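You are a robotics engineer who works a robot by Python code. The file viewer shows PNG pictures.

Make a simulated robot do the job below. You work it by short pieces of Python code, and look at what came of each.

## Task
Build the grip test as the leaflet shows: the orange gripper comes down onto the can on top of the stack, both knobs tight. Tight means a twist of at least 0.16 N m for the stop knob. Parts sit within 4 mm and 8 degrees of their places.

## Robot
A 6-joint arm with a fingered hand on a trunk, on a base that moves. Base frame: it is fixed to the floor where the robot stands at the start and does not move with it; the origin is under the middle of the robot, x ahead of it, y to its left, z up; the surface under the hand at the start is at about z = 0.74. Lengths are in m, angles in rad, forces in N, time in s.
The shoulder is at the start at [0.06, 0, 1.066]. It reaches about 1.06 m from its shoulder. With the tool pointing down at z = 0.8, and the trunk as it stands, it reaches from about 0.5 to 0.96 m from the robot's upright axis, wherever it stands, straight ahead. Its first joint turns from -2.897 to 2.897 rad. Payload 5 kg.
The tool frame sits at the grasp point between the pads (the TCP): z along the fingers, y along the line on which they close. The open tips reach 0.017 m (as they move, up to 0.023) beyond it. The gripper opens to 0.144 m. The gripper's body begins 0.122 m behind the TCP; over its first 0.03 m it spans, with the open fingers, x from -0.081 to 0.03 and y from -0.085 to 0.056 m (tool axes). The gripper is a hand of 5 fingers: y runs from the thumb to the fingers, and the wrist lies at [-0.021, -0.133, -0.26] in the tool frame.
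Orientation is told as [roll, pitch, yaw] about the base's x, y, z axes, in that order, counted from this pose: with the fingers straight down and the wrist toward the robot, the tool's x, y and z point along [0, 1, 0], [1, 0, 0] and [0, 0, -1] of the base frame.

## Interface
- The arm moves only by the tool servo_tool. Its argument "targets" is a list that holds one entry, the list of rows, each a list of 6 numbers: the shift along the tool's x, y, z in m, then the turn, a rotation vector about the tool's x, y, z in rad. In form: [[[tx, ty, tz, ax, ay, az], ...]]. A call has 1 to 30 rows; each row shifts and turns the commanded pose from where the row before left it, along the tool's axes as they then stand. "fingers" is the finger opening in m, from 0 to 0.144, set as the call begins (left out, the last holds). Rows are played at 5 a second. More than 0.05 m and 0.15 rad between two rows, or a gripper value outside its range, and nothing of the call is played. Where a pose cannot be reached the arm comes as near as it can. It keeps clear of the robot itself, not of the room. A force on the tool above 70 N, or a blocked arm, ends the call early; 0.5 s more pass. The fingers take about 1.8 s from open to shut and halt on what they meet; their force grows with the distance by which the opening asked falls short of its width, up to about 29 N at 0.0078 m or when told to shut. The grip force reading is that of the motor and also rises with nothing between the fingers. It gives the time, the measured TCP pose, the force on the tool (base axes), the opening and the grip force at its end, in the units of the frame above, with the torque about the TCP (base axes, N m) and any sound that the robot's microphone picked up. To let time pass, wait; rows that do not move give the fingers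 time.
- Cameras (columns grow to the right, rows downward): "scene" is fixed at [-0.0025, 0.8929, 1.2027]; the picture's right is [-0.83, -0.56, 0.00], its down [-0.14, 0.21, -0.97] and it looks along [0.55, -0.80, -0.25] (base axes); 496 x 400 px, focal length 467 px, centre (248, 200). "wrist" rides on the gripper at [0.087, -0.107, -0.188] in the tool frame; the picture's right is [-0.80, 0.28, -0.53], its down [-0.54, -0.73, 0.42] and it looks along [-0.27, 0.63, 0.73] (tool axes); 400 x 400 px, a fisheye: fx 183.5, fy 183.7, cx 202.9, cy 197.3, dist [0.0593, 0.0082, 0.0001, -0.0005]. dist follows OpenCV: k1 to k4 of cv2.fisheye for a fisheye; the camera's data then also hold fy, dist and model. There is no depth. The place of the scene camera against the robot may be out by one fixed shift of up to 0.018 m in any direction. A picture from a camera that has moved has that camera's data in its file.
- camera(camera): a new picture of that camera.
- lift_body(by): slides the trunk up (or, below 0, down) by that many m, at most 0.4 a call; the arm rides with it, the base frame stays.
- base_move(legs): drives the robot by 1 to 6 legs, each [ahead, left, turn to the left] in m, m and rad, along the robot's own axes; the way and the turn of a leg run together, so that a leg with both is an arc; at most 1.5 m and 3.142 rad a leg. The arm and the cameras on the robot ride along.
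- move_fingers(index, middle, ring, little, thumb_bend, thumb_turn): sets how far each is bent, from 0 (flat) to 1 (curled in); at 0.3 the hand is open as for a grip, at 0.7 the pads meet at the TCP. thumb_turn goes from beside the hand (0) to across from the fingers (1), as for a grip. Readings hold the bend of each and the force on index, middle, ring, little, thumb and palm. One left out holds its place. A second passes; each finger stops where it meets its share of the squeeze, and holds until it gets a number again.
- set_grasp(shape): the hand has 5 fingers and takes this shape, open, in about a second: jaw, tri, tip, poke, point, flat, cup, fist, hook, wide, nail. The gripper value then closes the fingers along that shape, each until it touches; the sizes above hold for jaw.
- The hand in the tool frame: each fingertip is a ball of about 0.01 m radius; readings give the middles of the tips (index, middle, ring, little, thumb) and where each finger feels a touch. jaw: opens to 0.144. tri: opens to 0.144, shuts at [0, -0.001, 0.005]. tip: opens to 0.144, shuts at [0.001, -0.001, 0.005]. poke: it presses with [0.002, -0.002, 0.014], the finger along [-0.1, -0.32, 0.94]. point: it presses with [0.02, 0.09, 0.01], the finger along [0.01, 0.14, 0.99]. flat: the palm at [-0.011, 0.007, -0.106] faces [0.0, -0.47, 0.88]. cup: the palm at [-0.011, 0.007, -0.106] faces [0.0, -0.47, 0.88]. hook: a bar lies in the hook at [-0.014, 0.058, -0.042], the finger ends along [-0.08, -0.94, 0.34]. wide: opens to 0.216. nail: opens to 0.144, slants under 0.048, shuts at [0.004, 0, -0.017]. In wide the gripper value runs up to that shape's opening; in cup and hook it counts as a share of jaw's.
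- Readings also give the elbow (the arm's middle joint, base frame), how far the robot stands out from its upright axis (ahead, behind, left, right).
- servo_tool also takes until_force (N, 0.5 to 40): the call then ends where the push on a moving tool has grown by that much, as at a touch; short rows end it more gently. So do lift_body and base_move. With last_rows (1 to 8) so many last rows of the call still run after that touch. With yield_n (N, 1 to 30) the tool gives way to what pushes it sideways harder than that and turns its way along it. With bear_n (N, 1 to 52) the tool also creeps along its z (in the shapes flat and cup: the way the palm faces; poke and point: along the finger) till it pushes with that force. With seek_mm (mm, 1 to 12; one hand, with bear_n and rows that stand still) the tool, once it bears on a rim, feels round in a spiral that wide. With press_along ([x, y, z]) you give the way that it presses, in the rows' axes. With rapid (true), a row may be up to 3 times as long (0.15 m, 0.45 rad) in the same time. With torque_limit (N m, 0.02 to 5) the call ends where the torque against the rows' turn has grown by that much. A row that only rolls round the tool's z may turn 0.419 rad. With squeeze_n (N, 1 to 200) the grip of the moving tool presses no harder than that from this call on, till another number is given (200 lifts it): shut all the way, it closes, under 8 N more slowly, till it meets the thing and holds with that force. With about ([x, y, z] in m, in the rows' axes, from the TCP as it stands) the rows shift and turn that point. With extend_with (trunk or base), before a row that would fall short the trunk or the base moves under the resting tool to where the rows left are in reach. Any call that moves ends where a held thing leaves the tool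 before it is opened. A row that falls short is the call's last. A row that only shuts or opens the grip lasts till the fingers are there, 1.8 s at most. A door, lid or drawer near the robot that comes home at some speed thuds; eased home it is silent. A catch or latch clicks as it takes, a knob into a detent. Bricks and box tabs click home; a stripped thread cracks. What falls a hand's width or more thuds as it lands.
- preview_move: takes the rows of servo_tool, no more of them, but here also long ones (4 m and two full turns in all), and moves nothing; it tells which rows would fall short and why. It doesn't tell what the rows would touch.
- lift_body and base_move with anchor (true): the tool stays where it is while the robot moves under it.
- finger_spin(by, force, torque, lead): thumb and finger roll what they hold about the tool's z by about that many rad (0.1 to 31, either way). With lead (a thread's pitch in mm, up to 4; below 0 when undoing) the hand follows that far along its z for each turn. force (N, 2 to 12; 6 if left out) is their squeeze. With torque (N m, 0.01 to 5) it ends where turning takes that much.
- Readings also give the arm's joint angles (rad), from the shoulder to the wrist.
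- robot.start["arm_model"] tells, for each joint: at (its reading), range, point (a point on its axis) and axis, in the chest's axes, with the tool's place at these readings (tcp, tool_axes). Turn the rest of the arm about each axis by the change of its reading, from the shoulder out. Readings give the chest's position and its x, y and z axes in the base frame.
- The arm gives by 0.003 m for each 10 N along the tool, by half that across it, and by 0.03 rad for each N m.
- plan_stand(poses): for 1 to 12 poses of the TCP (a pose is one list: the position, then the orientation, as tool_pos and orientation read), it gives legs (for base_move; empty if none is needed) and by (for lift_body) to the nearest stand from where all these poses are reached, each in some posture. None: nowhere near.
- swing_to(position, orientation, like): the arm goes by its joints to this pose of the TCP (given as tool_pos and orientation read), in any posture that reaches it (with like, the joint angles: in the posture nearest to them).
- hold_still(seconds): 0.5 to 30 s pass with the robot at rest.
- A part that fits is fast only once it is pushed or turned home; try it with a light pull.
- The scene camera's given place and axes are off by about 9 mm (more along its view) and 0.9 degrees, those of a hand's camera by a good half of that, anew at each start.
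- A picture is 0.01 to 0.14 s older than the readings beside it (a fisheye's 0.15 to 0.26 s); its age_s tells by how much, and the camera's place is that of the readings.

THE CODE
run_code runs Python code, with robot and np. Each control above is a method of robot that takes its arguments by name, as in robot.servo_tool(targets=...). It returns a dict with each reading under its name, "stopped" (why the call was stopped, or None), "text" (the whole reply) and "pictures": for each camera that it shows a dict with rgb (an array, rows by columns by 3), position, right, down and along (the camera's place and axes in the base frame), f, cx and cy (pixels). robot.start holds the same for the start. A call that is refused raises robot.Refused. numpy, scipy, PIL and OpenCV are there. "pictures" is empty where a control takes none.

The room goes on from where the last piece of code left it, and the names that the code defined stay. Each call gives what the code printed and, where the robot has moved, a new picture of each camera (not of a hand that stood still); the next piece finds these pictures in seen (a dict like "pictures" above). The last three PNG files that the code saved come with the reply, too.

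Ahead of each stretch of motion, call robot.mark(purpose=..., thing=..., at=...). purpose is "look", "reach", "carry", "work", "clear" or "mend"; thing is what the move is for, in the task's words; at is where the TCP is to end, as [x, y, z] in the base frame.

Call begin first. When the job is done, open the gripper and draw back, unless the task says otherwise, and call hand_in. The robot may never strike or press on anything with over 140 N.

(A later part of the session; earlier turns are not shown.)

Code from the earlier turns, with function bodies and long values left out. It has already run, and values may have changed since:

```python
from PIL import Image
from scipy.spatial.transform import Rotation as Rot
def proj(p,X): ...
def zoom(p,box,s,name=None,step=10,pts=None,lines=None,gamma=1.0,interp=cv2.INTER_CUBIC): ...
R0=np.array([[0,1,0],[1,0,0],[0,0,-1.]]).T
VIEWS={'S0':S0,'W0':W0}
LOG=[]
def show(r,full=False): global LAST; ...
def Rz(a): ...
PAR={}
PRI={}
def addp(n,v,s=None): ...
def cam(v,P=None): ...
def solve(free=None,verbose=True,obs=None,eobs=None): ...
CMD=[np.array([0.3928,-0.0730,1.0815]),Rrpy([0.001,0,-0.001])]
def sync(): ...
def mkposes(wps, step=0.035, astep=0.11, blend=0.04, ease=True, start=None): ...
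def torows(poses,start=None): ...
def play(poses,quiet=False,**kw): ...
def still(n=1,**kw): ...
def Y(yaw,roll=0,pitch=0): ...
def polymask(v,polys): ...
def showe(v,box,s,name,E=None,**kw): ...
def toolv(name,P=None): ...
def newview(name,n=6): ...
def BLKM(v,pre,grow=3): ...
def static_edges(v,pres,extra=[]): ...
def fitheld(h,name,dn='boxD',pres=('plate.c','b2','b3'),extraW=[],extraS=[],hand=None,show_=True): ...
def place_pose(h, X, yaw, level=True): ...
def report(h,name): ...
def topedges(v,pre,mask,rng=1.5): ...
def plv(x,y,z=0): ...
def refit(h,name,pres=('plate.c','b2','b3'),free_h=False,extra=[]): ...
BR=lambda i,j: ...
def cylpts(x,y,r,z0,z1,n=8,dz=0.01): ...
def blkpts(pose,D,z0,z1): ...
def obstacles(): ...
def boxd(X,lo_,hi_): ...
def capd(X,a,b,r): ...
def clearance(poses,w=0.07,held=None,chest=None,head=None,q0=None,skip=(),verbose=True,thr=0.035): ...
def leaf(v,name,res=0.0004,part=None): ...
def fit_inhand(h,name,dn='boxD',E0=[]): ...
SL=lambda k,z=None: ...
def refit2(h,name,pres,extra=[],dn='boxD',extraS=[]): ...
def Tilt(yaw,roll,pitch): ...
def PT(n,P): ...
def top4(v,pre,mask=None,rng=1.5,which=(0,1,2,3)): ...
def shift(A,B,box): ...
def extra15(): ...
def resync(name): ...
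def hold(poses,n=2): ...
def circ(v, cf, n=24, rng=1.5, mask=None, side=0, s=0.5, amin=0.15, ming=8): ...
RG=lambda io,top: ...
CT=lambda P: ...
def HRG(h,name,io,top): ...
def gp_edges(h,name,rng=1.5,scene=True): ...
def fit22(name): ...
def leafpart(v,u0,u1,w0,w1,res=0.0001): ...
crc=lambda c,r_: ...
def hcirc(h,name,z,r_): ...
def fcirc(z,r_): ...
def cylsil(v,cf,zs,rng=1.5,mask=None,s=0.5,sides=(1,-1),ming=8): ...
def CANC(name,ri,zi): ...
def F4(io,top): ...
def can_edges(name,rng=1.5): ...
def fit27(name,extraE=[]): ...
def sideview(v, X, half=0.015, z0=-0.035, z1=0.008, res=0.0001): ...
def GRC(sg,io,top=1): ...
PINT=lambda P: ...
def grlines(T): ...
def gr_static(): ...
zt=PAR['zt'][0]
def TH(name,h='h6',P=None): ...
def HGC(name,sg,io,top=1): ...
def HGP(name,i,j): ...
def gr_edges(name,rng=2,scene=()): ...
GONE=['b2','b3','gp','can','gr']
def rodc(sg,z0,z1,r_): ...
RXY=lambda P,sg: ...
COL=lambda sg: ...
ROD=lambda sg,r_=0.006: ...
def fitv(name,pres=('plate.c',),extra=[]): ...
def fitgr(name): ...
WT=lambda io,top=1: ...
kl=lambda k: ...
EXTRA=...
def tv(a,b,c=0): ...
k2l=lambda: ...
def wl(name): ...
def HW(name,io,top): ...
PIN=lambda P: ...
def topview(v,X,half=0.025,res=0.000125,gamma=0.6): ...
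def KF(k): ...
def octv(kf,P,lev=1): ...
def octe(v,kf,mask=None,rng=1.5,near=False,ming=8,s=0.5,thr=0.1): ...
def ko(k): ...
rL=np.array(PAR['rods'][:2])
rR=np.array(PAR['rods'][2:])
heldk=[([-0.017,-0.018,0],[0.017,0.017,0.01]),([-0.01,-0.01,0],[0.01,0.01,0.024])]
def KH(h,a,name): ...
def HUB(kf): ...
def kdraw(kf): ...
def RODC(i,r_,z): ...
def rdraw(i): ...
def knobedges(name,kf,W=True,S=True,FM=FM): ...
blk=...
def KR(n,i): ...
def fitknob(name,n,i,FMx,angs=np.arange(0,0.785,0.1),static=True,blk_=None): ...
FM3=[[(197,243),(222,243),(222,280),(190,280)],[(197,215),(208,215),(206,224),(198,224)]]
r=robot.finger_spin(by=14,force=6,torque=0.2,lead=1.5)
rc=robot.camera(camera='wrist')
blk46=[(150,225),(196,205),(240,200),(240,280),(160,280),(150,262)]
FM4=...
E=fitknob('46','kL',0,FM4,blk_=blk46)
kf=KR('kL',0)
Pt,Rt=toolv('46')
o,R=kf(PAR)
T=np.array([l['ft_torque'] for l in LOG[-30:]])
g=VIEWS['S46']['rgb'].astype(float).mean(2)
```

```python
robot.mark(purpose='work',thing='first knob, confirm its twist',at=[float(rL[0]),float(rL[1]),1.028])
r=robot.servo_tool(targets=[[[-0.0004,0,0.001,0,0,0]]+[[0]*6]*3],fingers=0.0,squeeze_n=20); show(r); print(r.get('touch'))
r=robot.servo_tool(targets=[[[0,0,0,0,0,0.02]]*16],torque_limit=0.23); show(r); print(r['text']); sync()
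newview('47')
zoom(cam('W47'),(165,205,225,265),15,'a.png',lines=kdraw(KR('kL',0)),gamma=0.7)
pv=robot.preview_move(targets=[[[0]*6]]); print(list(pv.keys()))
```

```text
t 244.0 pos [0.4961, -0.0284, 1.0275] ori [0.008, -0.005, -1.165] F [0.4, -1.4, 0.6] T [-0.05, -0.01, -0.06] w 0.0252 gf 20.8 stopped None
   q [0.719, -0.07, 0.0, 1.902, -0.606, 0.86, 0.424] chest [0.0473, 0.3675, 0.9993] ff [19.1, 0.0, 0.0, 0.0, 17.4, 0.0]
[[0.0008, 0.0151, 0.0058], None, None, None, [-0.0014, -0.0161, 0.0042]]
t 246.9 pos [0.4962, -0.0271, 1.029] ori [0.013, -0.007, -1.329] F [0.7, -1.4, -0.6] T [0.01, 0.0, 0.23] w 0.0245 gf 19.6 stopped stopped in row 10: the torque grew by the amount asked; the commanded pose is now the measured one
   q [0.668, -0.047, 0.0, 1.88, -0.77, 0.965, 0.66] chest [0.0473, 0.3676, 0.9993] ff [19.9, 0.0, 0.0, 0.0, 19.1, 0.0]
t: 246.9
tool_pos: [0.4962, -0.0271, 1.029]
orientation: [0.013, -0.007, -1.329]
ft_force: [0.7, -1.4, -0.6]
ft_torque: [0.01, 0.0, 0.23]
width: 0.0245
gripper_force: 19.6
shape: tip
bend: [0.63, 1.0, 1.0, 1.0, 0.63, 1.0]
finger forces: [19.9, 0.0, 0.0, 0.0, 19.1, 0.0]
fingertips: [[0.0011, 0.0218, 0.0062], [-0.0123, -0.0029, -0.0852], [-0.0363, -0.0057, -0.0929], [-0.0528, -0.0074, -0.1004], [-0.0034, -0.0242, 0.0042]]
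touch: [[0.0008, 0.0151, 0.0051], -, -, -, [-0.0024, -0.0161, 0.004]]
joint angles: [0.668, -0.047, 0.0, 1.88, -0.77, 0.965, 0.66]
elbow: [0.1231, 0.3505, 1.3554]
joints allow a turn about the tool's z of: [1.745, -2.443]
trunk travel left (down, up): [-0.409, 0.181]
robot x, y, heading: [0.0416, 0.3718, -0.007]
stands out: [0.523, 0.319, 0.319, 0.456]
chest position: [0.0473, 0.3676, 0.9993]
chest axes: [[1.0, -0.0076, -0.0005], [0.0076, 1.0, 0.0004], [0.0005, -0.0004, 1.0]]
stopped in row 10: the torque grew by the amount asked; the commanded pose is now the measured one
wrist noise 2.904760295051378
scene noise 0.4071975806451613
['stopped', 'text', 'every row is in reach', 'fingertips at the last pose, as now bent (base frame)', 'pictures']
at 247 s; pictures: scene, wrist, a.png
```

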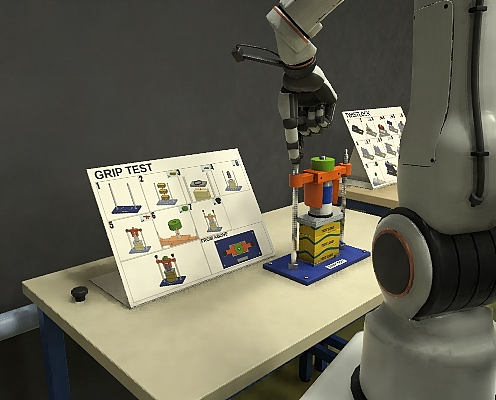

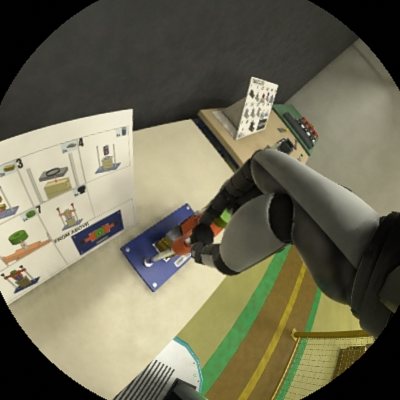

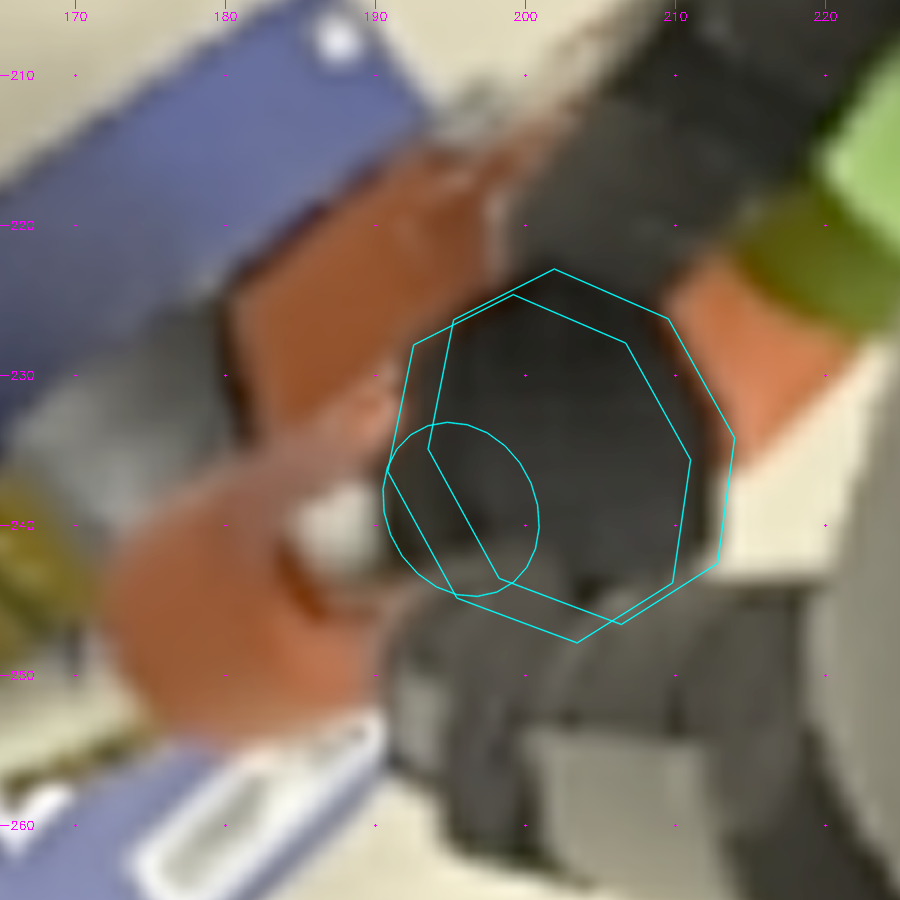

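```python
EXTRA['kL']=cylpts(*rL,0.0165,1.003,1.026); GONE.append('k1')
print((Rz(0.218)@np.r_[PAR['k2'],0]).round(4),[(Rz(0.218)@PAR[k]).round(3) for k in('lBL','lTL')])
H2=np.r_[PAR['k2'],zt+0.0183]
q0=np.array([-0.1,0.9,0,1.1,-1.1,1.2,1.3])
for yaw in(-1.82,-1.95,-2.05):
  for pit in(-0.08,-0.12,-0.16):
    R=Tilt(yaw,0,pit); P=H2-R@np.array([0,0.0,0.005])
    b,qs=clearance([(P,R)],0.046,skip=('k2',),q0=q0,verbose=False)
    print(yaw,pit,sorted([(v[0],k[1]) for k,v in b.items() if k[0]=='leaf'])[:4],qs[0].round(2), 'z axis',(Rz(0.218)@R[:,2]).round(2))
L=[np.array([PAR['lBL'],PAR['lTL']])]
a=zoom(cam('W33'),(40,120,200,280),5,None,step=20,lines=L+ko('k2'))
Image.fromarray(a).save('a.png')
zoom(cam('W35'),(200,180,360,340),5,'b.png',step=20,lines=L,gamma=0.7)
zoom(cam('S47'),(50,150,190,320),5,'c.png',step=20,lines=L+ko('k2'))
```

```text
[0.7087 0.5083 0.    ] [array([0.595, 0.451, 0.743]), array([0.745, 0.45 , 1.006])]
-1.82 -0.08 [(0.005, 'palm'), (0.028, 'fing'), (0.059, 'tips'), (0.082, 'base')] [-0.19  1.08  0.    0.88 -1.24  1.87  1.55  0.  ] z axis [-0.   -0.08 -1.  ]
-1.82 -0.12 [(0.008, 'palm'), (0.028, 'fing'), (0.058, 'tips'), (0.088, 'base')] [-0.2   1.1   0.    0.85 -1.3   1.92  1.53  0.  ] z axis [-0.   -0.12 -0.99]
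-1.82 -0.16 [(0.011, 'palm'), (0.028, 'fing'), (0.058, 'tips'), (0.094, 'base')] [-0.21  1.13  0.    0.82 -1.35  1.97  1.51  0.  ] z axis [-0.   -0.16 -0.99]
-1.95 -0.08 [(0.012, 'palm'), (0.023, 'fing'), (0.056, 'tips'), (0.083, 'base')] [-0.18  1.17  0.    0.71 -1.3   2.06  1.5   0.  ] z axis [-0.01 -0.08 -1.  ]
-1.95 -0.12 [(0.015, 'palm'), (0.024, 'fing'), (0.055, 'tips'), (0.09, 'base')] [-0.19  1.21  0.    0.66 -1.37  2.12  1.45  0.  ] z axis [-0.02 -0.12 -0.99]
-1.95 -0.16 [(0.018, 'palm'), (0.026, 'fing'), (0.055, 'tips'), (0.096, 'base')] [-0.2   1.25  0.    0.59 -1.44  2.2   1.4   0.  ] z axis [-0.03 -0.16 -0.99]
-2.05 -0.08 [(0.012, 'palm'), (0.021, 'fing'), (0.054, 'tips'), (0.084, 'base')] [-0.17  1.26  0.    0.54 -1.38  2.24  1.42  0.  ] z axis [-0.02 -0.08 -1.  ]
-2.05 -0.12 [(0.018, 'palm'), (0.023, 'fing'), (0.054, 'tips'), (0.091, 'base')] [-0.18  1.33  0.    0.43 -1.49  2.35  1.32  0.  ] z axis [-0.03 -0.12 -0.99]
-2.05 -0.16 [(0.023, 'palm'), (0.025, 'fing'), (0.054, 'tips'), (0.097, 'base')] [-0.19  1.46  0.    0.21 -1.69  2.55  1.1   0.  ] z axis [-0.04 -0.15 -0.99]
at 247 s; pictures: a.png, b.png, c.png
```

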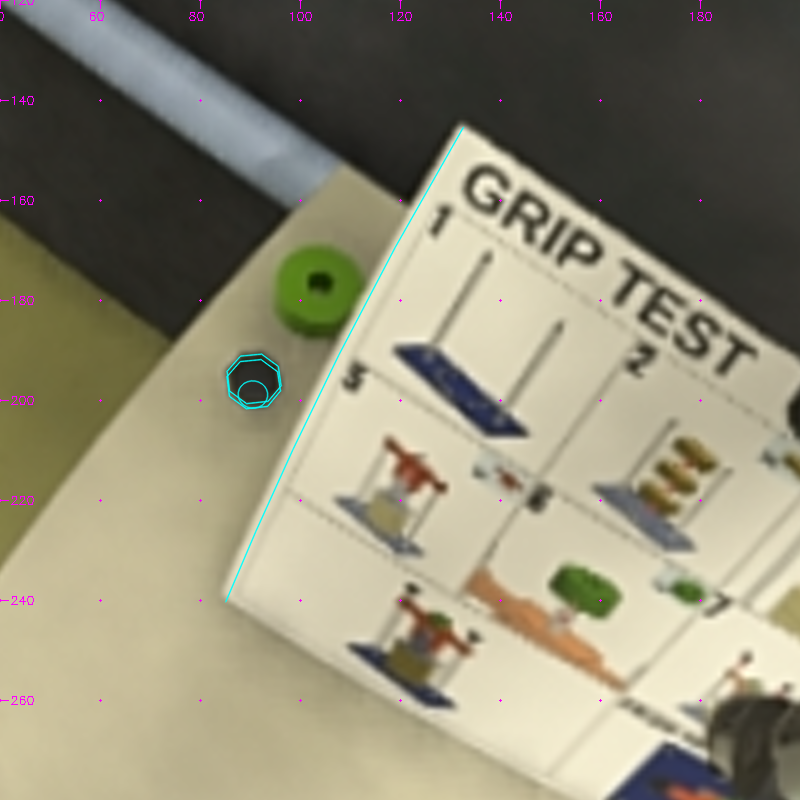

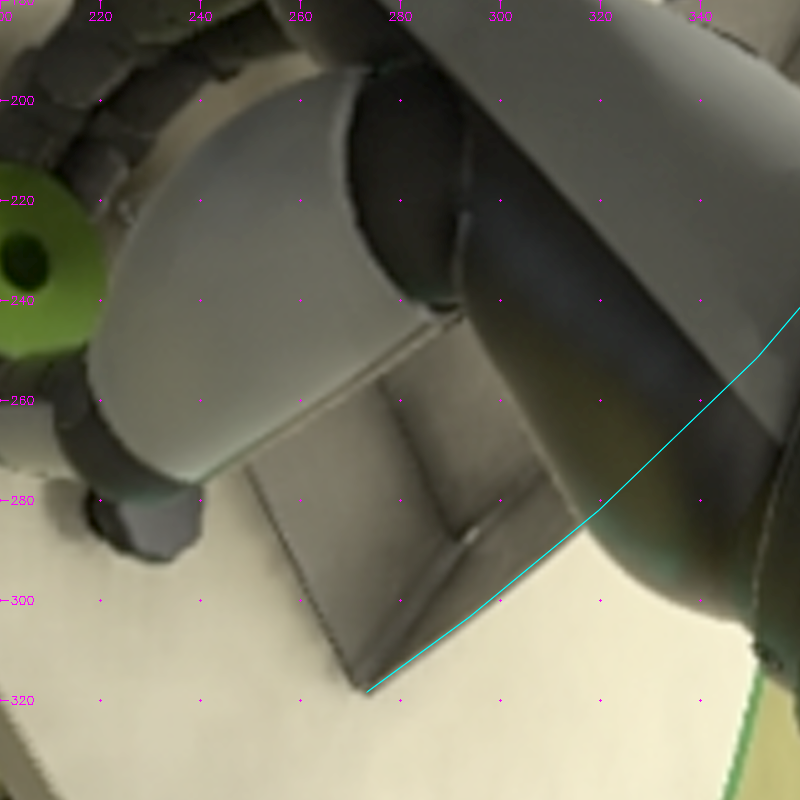

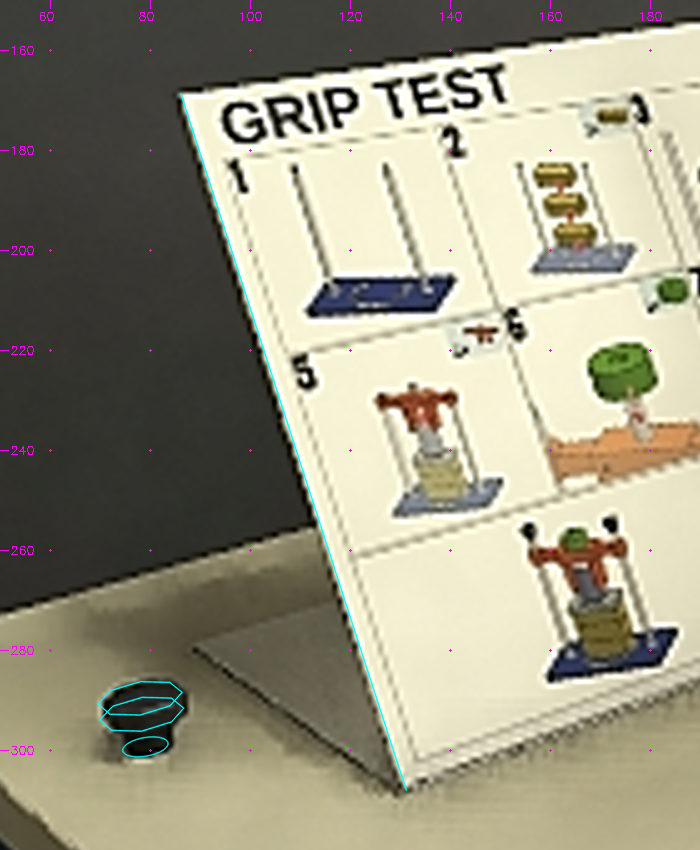

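```python
resync('47')
R2=Tilt(-1.95,0,-0.12); P2=H2-R2@np.array([0,-0.001,0.005])
P0=CMD[0].copy(); Rc=CMD[1].copy()
wps=[(P0+[0,0,0.04],Y(-1.33)),(tv(0.53,0.28,1.07),Y(-1.45)),(tv(0.61,0.53,0.98),Tilt(-1.75,0,-0.07)),(P2+tv(-0.012,0.04,0.10),R2),(P2+tv(0,0.012,0.04),R2)]
ps=mkposes(wps,step=0.042,blend=0.03); print(len(ps))
fin=[(P2+tv(0,0.12*z,z),R2) for z in(0.028,0.018,0.009,0.003,0)]
b,qs=clearance(ps+fin,0.048,skip=('k2','kL','rodL'),thr=0.04)
print(robot.preview_move(targets=[torows(ps+fin)])['text'])
print(robot.start['arm_model'])
```

```text
21
clear: [((0.014, 24), ('leaf', 'palm')), ((0.016, 21), ('leaf', 'fing')), ((0.035, 0), ('wt2', 'tips'))]
q min [-0.27 -0.08  0.    0.54 -1.54  1.03  0.6   0.  ] max [ 0.669  1.205  0.     1.829 -0.767  2.383  1.456  0.   ] max dq [0.09 0.16 0.   0.21 0.08 0.11 0.08 0.  ]
every row is in reach
fingertips at the last pose, as now bent (base frame): [[0.796, 0.32, 0.76], [0.798, 0.358, 0.847], [0.777, 0.37, 0.855], [0.762, 0.379, 0.862], [0.81, 0.364, 0.757]]
{'at': [0.51819, -0.15272, 0.0, 2.0101, 0.21694, 0.88104, -0.99519], 'range': [[-2.86234, 2.86234], [-1.46608, 2.05949], [0.0, 0.0], [0.03491, 2.56563], [-2.86234, 2.86234], [-2.86234, 2.86234], [-3.00197, 3.00197]], 'point': [[0.0596, 0.0, -0.1714], [0.0595, 0.0, 0.0003], [0.0454, 0.008, 0.1051], [0.0461, 0.0075, 0.3558], [0.1652, -0.0603, 0.3563], [0.3977, -0.1929, 0.2776], [0.4398, -0.1929, 0.2217]], 'axis': [[0.0005, 0.0, -1.0], [0.4953, 0.8688, 0.0002], [0.0, 0.0, 0.0], [0.4953, 0.8688, 0.0002], [0.8335, -0.4751, -0.2822], [0.8814, 0.4709, 0.0379], [0.6021, -0.0004, -0.7984]], 'slides': [False, False, False, False, False, False, False], 'tcp': [0.5311, -0.1717, 0.0174], 'tool_axes': [[0.0005, 1.0, -0.0002], [1.0, -0.0005, 0.0003], [0.0003, -0.0002, -1.0]]}
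at 247 s; pictures: scene, wrist
```

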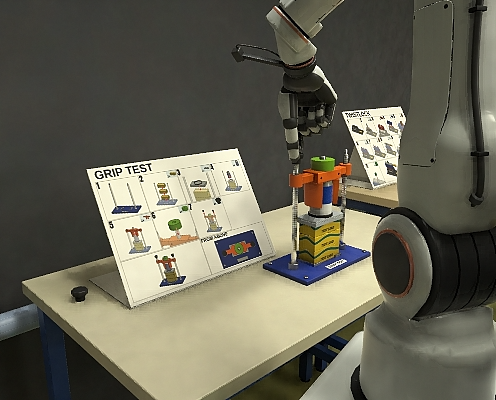

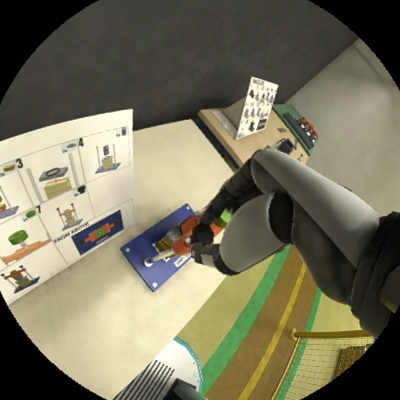

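```python
robot.mark(purpose='clear',thing='first knob',at=[float(P0[0]),float(P0[1]),1.07])
r=still(1,fingers=0.048)
print(r['finger forces'])
if max(r['finger forces'])<1:
    P2=P2+[0,0,0.0008]
    robot.mark(purpose='reach',thing='second black knob',at=[float(x) for x in P2])
    ps=[(CMD[0]+[0,0,0.012],CMD[1].copy())]+mkposes(wps,step=0.042,blend=0.03,start=(CMD[0]+[0,0,0.012],CMD[1]))
    r=play(hold(ps,3))
    newview('48')
    zoom(cam('W48'),(150,180,260,290),9,'a.png',step=10,gamma=0.7,lines=ko('k2'))
    zoom(cam('S48'),(20,170,150,320),6,'b.png',step=20,gamma=0.7)
    zoom(cam('S48'),(280,135,365,220),10,'c.png',step=10,gamma=0.7)
```

```text
t 248.6 pos [0.4961, -0.0269, 1.0293] ori [0.013, -0.007, -1.334] F [0.0, -0.4, -0.6] T [-0.04, -0.02, 0.04] w 0.0506 gf 0.0 stopped None
   q [0.667, -0.047, 0.0, 1.878, -0.777, 0.97, 0.667] chest [0.0473, 0.3677, 0.9993] ff [0.0, 0.0, 0.0, 0.0, 0.0, 0.0]
   err mm [-0.5  0.6  2. ] rot [ 0.    -0.    -0.005] rows 1
   >> ['mean force: [0.36, -0.24, -0.08]', "joints allow a turn about the tool's z of: [1.745, -2.443]"]
[0.0, 0.0, 0.0, 0.0, 0.0, 0.0]
t 254.4 pos [0.8079, 0.352, 0.802] ori [-0.005, -0.123, -1.952] F [-0.6, 0.4, -0.3] T [0.04, -0.02, -0.02] w 0.0506 gf 0.0 stopped None
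   q [-0.199, 1.216, 0.0, 0.546, -1.463, 2.269, 1.307] chest [0.0481, 0.3675, 1.0009] ff [0.0, 0.0, 0.0, 0.0, 0.1, 0.0]
   err mm [ 3.6 -2.3 -2.4] rot [-0.001  0.006 -0.003] rows 24
   >> ['mean force: [0.28, -0.01, -0.35]', "joints allow a turn about the tool's z of: [0.0, -1.745]"]
wrist noise 2.8852755298832684
scene noise 0.4074672379032258
at 254 s; pictures: scene, wrist, a.png, b.png, c.png
```

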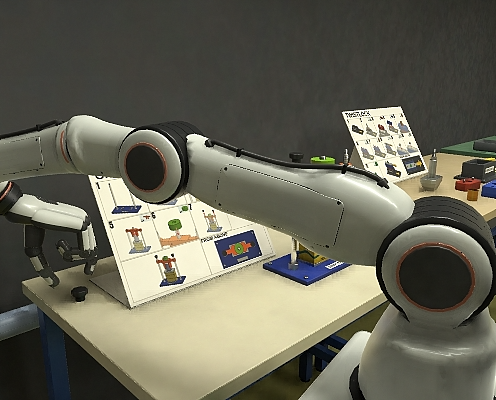

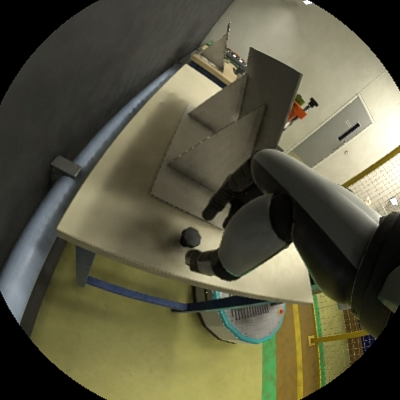

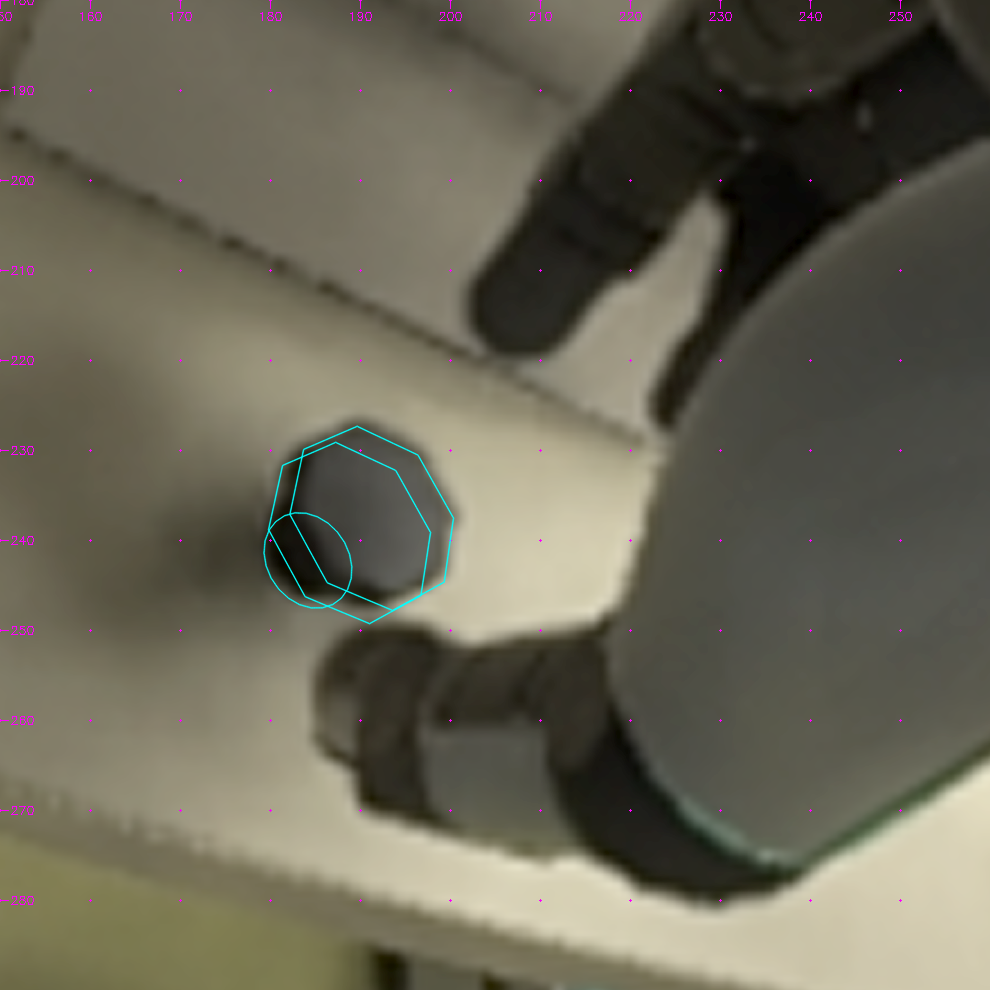

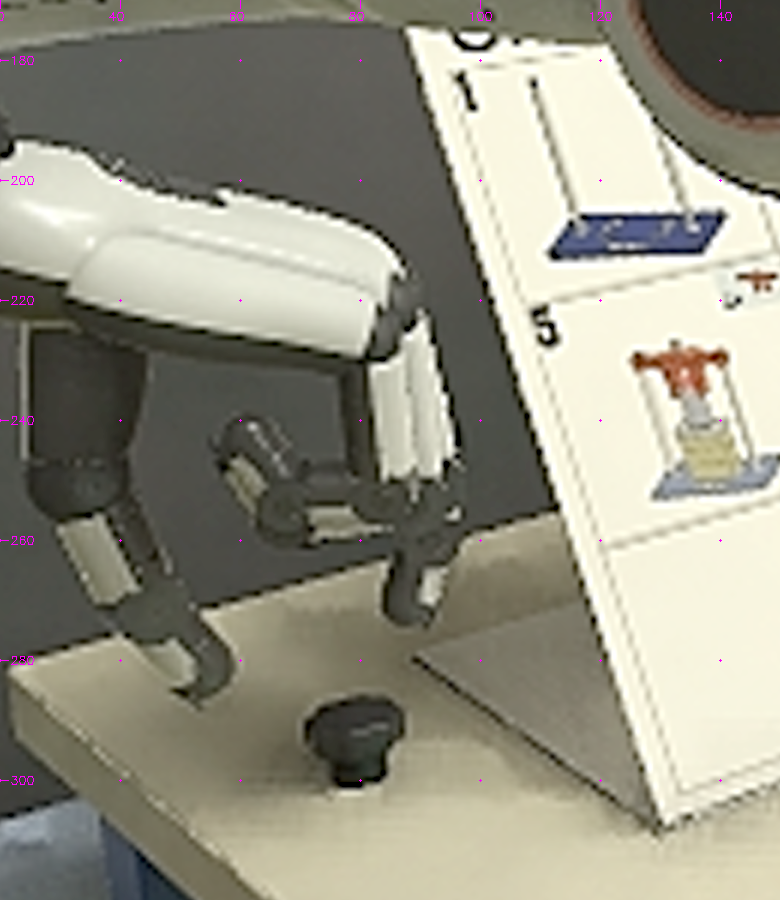

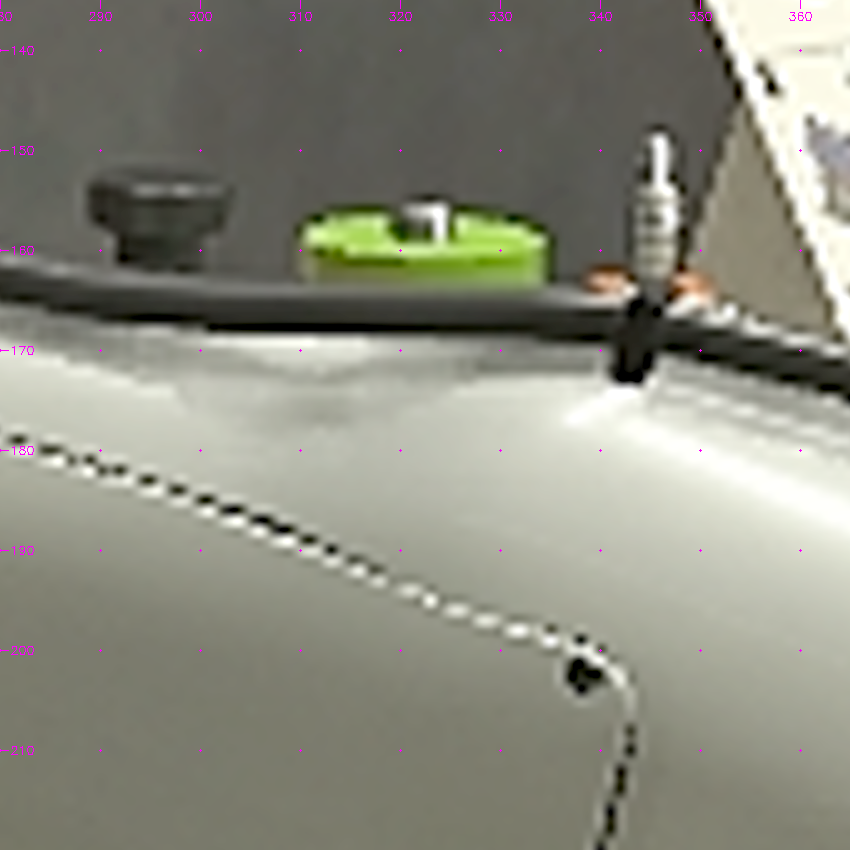

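```python
addp('k2b',PAR['k2'],0.004); addp('k2ba',PAR['k2a'],0.1)
for it in range(3):
    E=octe('W48',KF('k2b'),near=False,rng=2,ming=5)+circ('W48',HUB(KF('k2b')),n=24,side=-1,amin=0.5)
    solve(['k2b','k2ba'],obs=[],eobs=E,verbose=it==2)
showe('W48',np.array((170,218,210,258)),15,'c.png',E,lines=ko('k2b'),gamma=0.7)
Pt,Rt=toolv('48'); print(Pt,Rot.from_matrix(Rt@R2.T).as_rotvec())
H2=np.r_[PAR['k2b'],zt+0.0183]
P2=H2-R2@np.array([0,-0.001,0.005])+[0,0,0.0008]
print(P2)
resync('48')
fin=mkposes([(P2+tv(0,0.003,0.02),R2),(P2,R2)],step=0.011,blend=0.008); print(len(fin))
_=clearance(fin,0.05,skip=('k2',))
```

```text
rms 0.41779665337036415 23
k2b [0.8016 0.3415] +- [0.0003 0.0003]
k2ba [0.1302] +- [0.0729]
[0.80703312 0.35194491 0.80105239] [0.00074292 0.00313807 0.00103556]
[0.80141199 0.34109636 0.76515747]
5
clear: [((0.013, 4), ('leaf', 'palm')), ((0.018, 1), ('leaf', 'fing'))]
q min [-0.2   1.19  0.    0.6  -1.42  2.11  1.36  0.  ] max [-0.187  1.199  0.     0.679 -1.357  2.215  1.466  0.   ] max dq [0.   0.01 0.   0.04 0.03 0.05 0.04 0.  ]
at 254 s; pictures: c.png
```

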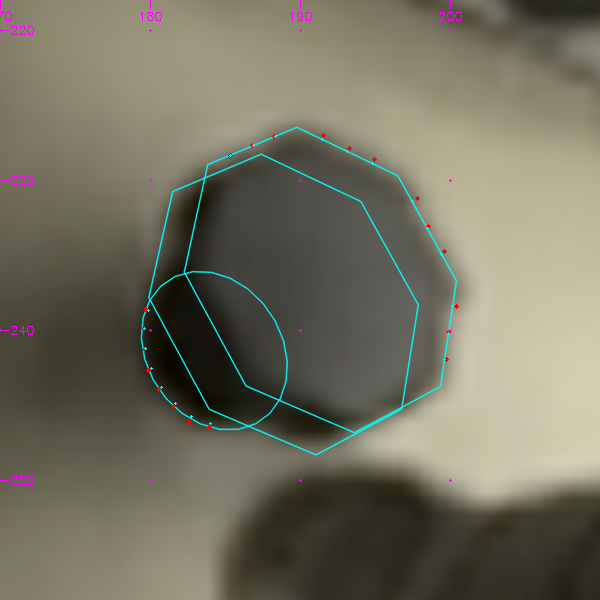

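```python
r=play(hold(fin,2),until_force=5)
newview('49')
for it in range(3):
    E=octe('W49',KF('k2b'),near=False,rng=2,ming=5)+circ('W49',HUB(KF('k2b')),n=24,side=-1,amin=0.5)
    solve(['k2b','k2ba'],obs=[],eobs=E,verbose=it==2)
Pt,Rt=toolv('49'); print('knob head mid in tool',((np.r_[PAR['k2b'],zt+0.0183]-Pt)@Rt*1000).round(1), Pt.round(4),r['fingertips'])
showe('W49',np.array((170,200,240,270)),12,'a.png',E,lines=ko('k2b'),gamma=0.7)
zoom(cam('S49'),(40,220,130,320),9,'b.png',step=20,gamma=0.7)
```

```text
t 256.5 pos [0.8003, 0.3413, 0.7664] ori [-0.003, -0.121, -1.961] F [-0.8, -0.3, 0.5] T [0.04, 0.05, -0.01] w 0.0506 gf 0.1 stopped None
   q [-0.187, 1.199, 0.0, 0.667, -1.368, 2.133, 1.452] chest [0.048, 0.3675, 1.0009] ff [0.0, 0.1, 0.0, 0.1, 0.1, 0.0]
   err mm [-1.1  0.2  1.2] rot [ 0.     0.003 -0.011] rows 7
   >> ['mean force: [0.17, -0.22, -0.12]', "joints allow a turn about the tool's z of: [0.0, -1.745]"]
wrist noise 5.0194740277911905
scene noise 0.40771085349462366
rms 0.5013907381380546 23
k2b [0.8028 0.3406] +- [0.0003 0.0003]
k2ba [0.1131] +- [0.0705]
knob head mid in tool [ 2.6 -2.4  6.1] [0.7997 0.3401 0.7657] [[-0.0005, 0.0348, 0.0048], [-0.0117, -0.0048, -0.0664], [-0.0352, -0.0102, -0.079], [-0.0503, -0.0113, -0.0879], [-0.0002, -0.0346, 0.0042]]
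at 257 s; pictures: scene, wrist, a.png, b.png
```

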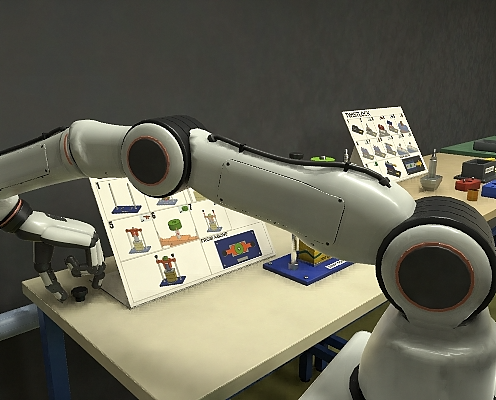

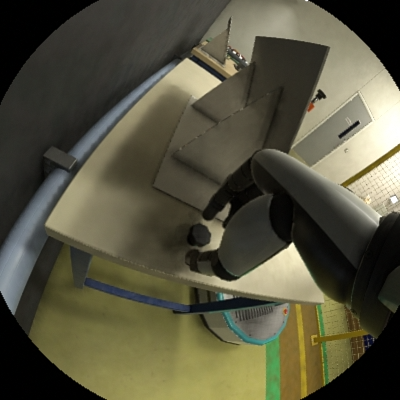

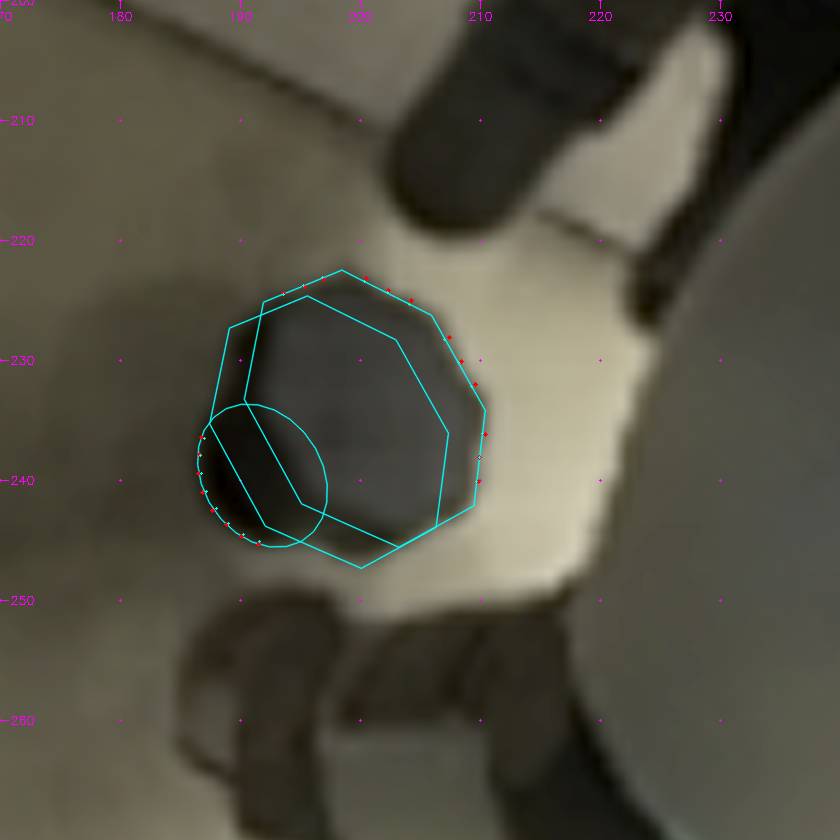

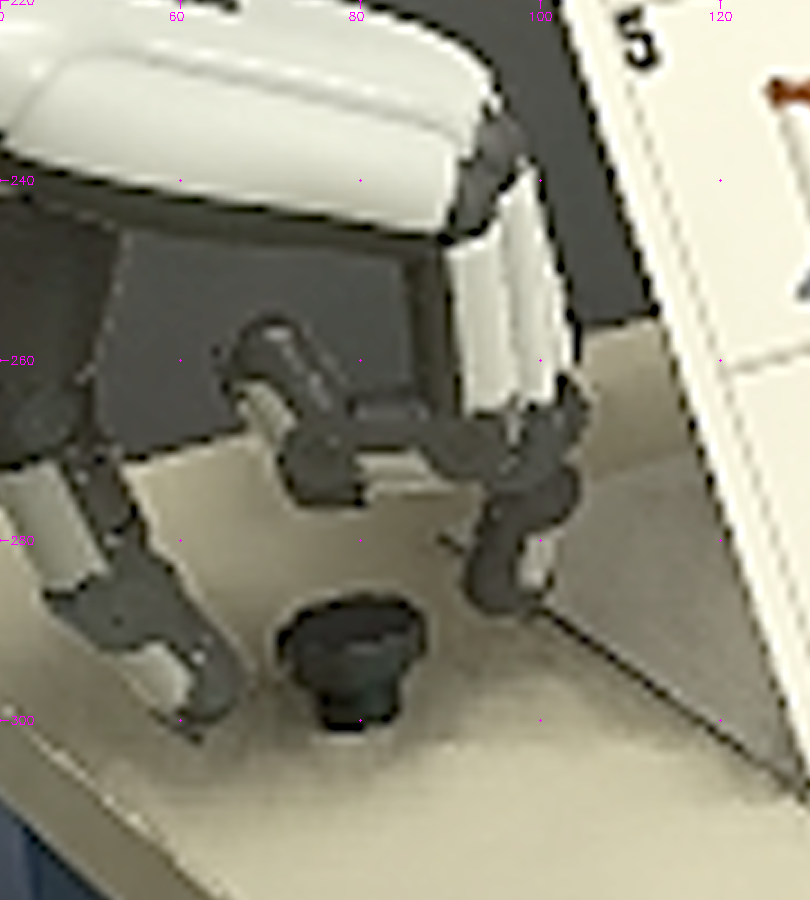

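```python
r=robot.servo_tool(targets=[[[0.0022,-0.001,0.0005,0,0,0]]+[[0]*6]*5],fingers=0.0,squeeze_n=12); show(r); print(r['touch'],r['fingertips'])
newview('50'); resync('50')
zoom(cam('W50'),(170,200,240,270),12,'a.png',step=10,gamma=0.7,lines=ko('k2b'))
zoom(cam('S50'),(55,265,105,315),14,'b.png',step=10,gamma=0.7,lines=ko('k2'))
```

```text
t 258.2 pos [0.8037, 0.3417, 0.767] ori [-0.003, -0.121, -1.961] F [0.6, 0.7, 0.5] T [-0.03, 0.01, 0.01] w 0.0295 gf 11.7 stopped None
   q [-0.187, 1.215, 0.0, 0.637, -1.381, 2.15, 1.433] chest [0.0481, 0.3675, 1.0009] ff [8.5, 0.0, 0.0, 0.0, 8.3, 0.1]
[[0.0005, 0.0147, 0.0045], None, None, None, [0.001, -0.0155, 0.0046]] [[0.0016, 0.0218, 0.0054], [-0.0114, -0.0053, -0.071], [-0.0355, -0.0097, -0.0817], [-0.0509, -0.0109, -0.0914], [0.0018, -0.0234, 0.0038]]
wrist noise 2.6926259667051755
scene noise 0.4073907930107527
at 258 s; pictures: scene, wrist, a.png, b.png
```

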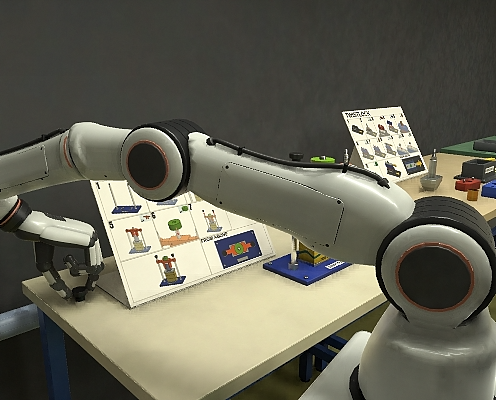

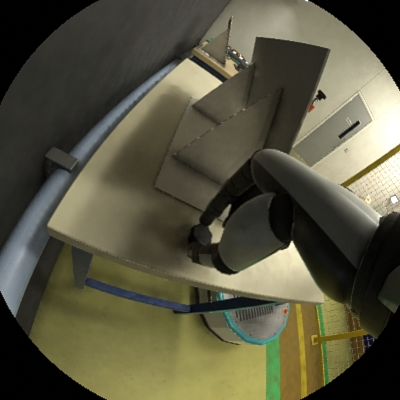

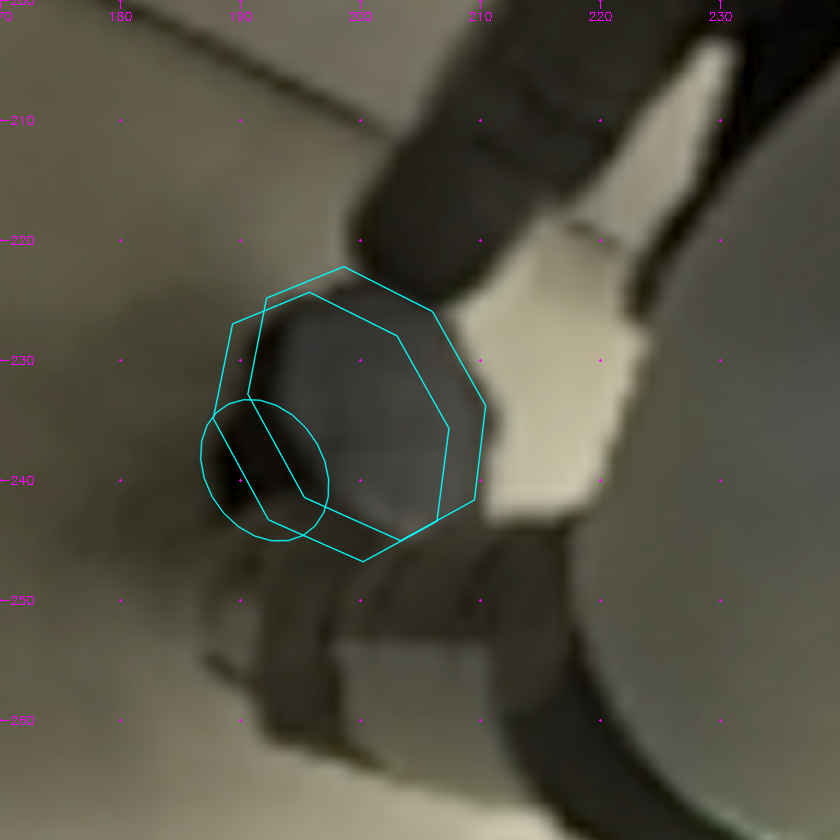

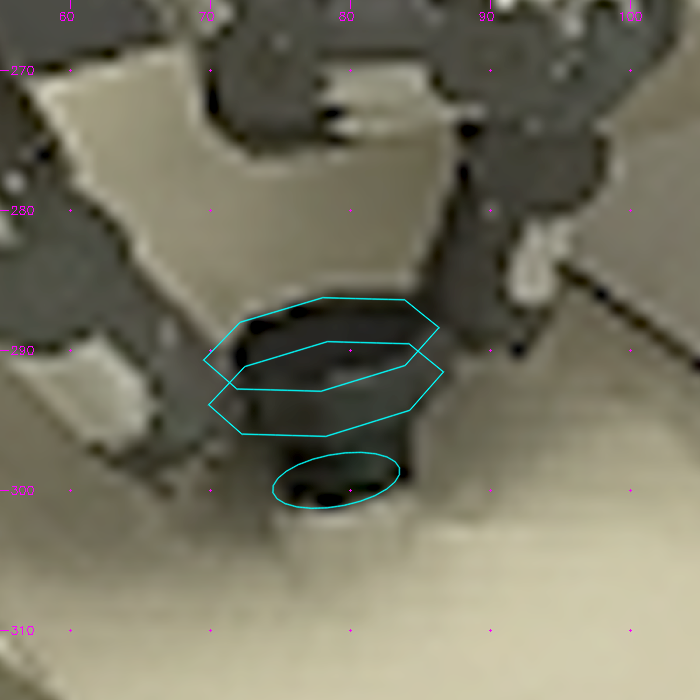

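```python
Pt,Rt=toolv('50'); print(Pt)
ft=np.array(LAST['fingertips']); tw=[Pt+Rt@ft[0],Pt+Rt@ft[4]]; tc=[Pt+Rt@np.array(LAST['touch'][i]) for i in(0,4)]
print('balls z above table',[round((t[2]-zt)*1000,1) for t in tw],'touch',[round((t[2]-zt)*1000,1) for t in tc])
def ballc(c,X,r_):
    d=X-c['position']; d/=np.linalg.norm(d); a=np.cross(d,[0,0,1.]); a/=np.linalg.norm(a); b=np.cross(d,a); t=np.linspace(0,2*np.pi,25)
    return X+r_*(np.outer(np.cos(t),a)+np.outer(np.sin(t),b))
c=cam('S50')
zoom(c,(58,272,100,308),22,'b.png',step=10,gamma=0.55,pts=tw+tc,lines=[ballc(c,t,0.008) for t in tw])
c=cam('S49'); Pt9,Rt9=toolv('49'); f9=np.array(VIEWS['S49']['rd']['fingertips'])
zoom(c,(54,268,104,308),19,'a.png',step=10,gamma=0.55,lines=[ballc(c,Pt9+Rt9@f9[i],0.008) for i in(0,4)]+ko('k2b'))
```

```text
[0.80118205 0.34158086 0.76717019]
balls z above table [np.float64(23.5), np.float64(19.5)] touch [np.float64(23.6), np.float64(19.7)]
at 258 s; pictures: b.png, a.png
```

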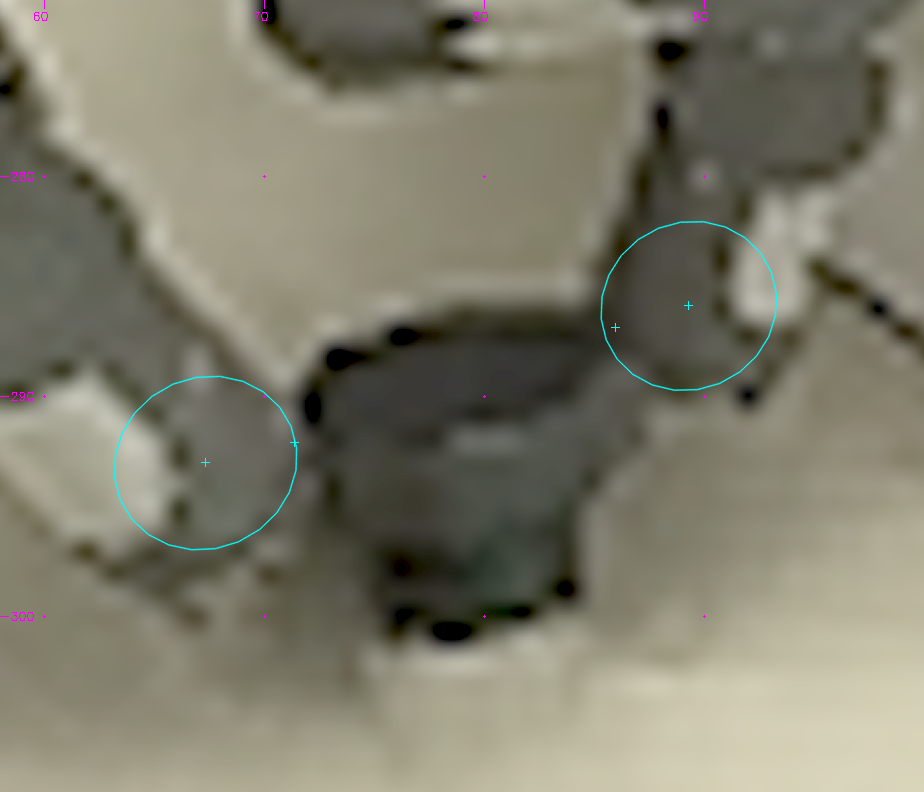

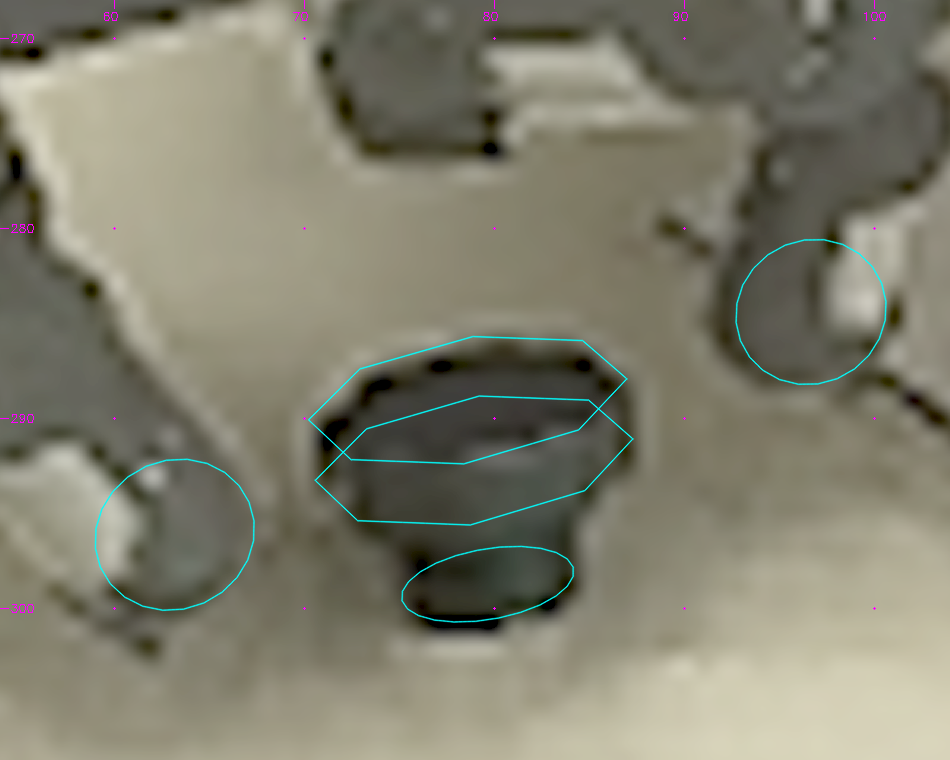

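```python
print(LAST['mean force'],LAST['finger forces'])
addp('h9',[0,0,0.024,0,0,0],0.01)
# in-hand pose of the upright knob
def sethand(h,name,o,Rw_):
    Pt,Rt=toolv(name); return np.r_[Rt.T@(o-Pt),Rot.from_matrix(Rt.T@Rw_@R0).as_rotvec()]
for it in range(3):
    m=polymask('W50',[[(186,243),(222,243),(222,280),(186,280)],[(197,210),(215,210),(209,227),(199,225)]])
    E=octe('W50',KF('k2b'),mask=m,rng=2,ming=4)+circ('W50',HUB(KF('k2b')),n=24,side=-1,amin=0.5,mask=m,ming=4)
    solve(['k2b','k2ba'],obs=[],eobs=E,verbose=it==2)
h=sethand('h9','50',np.r_[PAR['k2b'],zt],Rz(-1.961)); print(h)
addp('h9',h,[0.001,0.001,0.001,0.04,0.04,0.0001]); addp('ka9',PAR['k2ba']+1.961-np.pi/2,0.1)
showe('W50',np.array((170,200,240,270)),12,'a.png',E,lines=kdraw(KH('h9','ka9','50')),gamma=0.7)
yR=-0.7
RR=Tilt(yR,0,-0.121); PR=np.r_[rR,1.028]-RR@PAR['h9'][:3]; print(PR)
P0=CMD[0].copy()
wps=[(P0+tv(0,0.004,0.025),CMD[1]),(P2+tv(-0.012,0.04,0.10),R2),(tv(0.61,0.53,0.98),Tilt(-1.75,0,-0.121)),(tv(0.53,0.28,1.09),Tilt(-1.35,0,-0.121)),(PR+plv(0,0.07,0.035),Tilt(-0.8,0,-0.121)),(PR+[0,0,0.014],RR),(PR,RR)]
ps=mkposes(wps,step=0.045,blend=0.03); print(len(ps))
GONE.append('k2'); EXTRA.pop('k2',None)
b,qs=clearance(ps,0.03,held=heldk,thr=0.04)
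print(robot.preview_move(targets=[torows(ps)])['text'])
```

```text
[0.24, -0.28, -0.02] [8.5, 0.0, 0.0, 0.0, 8.3, 0.1]
rms 0.6249655703313639 17
k2b [0.8014 0.3414] +- [0.0003 0.0004]
k2ba [0.0976] +- [0.0771]
[ 0.00034173 -0.00312328  0.02600892  0.12492919  0.00352568  0.0020705 ]
[ 0.4532198  -0.21211198  1.05419575]
25
clear: [((0.014, 24), ('rodR', 'held')), ((0.016, 0), ('leaf', 'palm')), ((0.017, 0), ('leaf', 'fing')), ((0.022, 24), ('rodR', 'tips')), ((0.039, 18), ('kL', 'held'))]
q min [-0.29 -0.18  0.    0.6  -1.53  0.76 -0.95  0.  ] max [1.164 1.176 0.    1.903 0.266 2.37  1.41  0.   ] max dq [0.13 0.16 0.   0.19 0.21 0.15 0.28 0.  ]
every row is in reach
fingertips at the last pose, as now bent (base frame): [[0.47, -0.223, 1.053], [0.435, -0.21, 1.126], [0.415, -0.223, 1.136], [0.403, -0.234, 1.145], [0.435, -0.194, 1.049]]
at 258 s; pictures: scene, wrist, a.png
```

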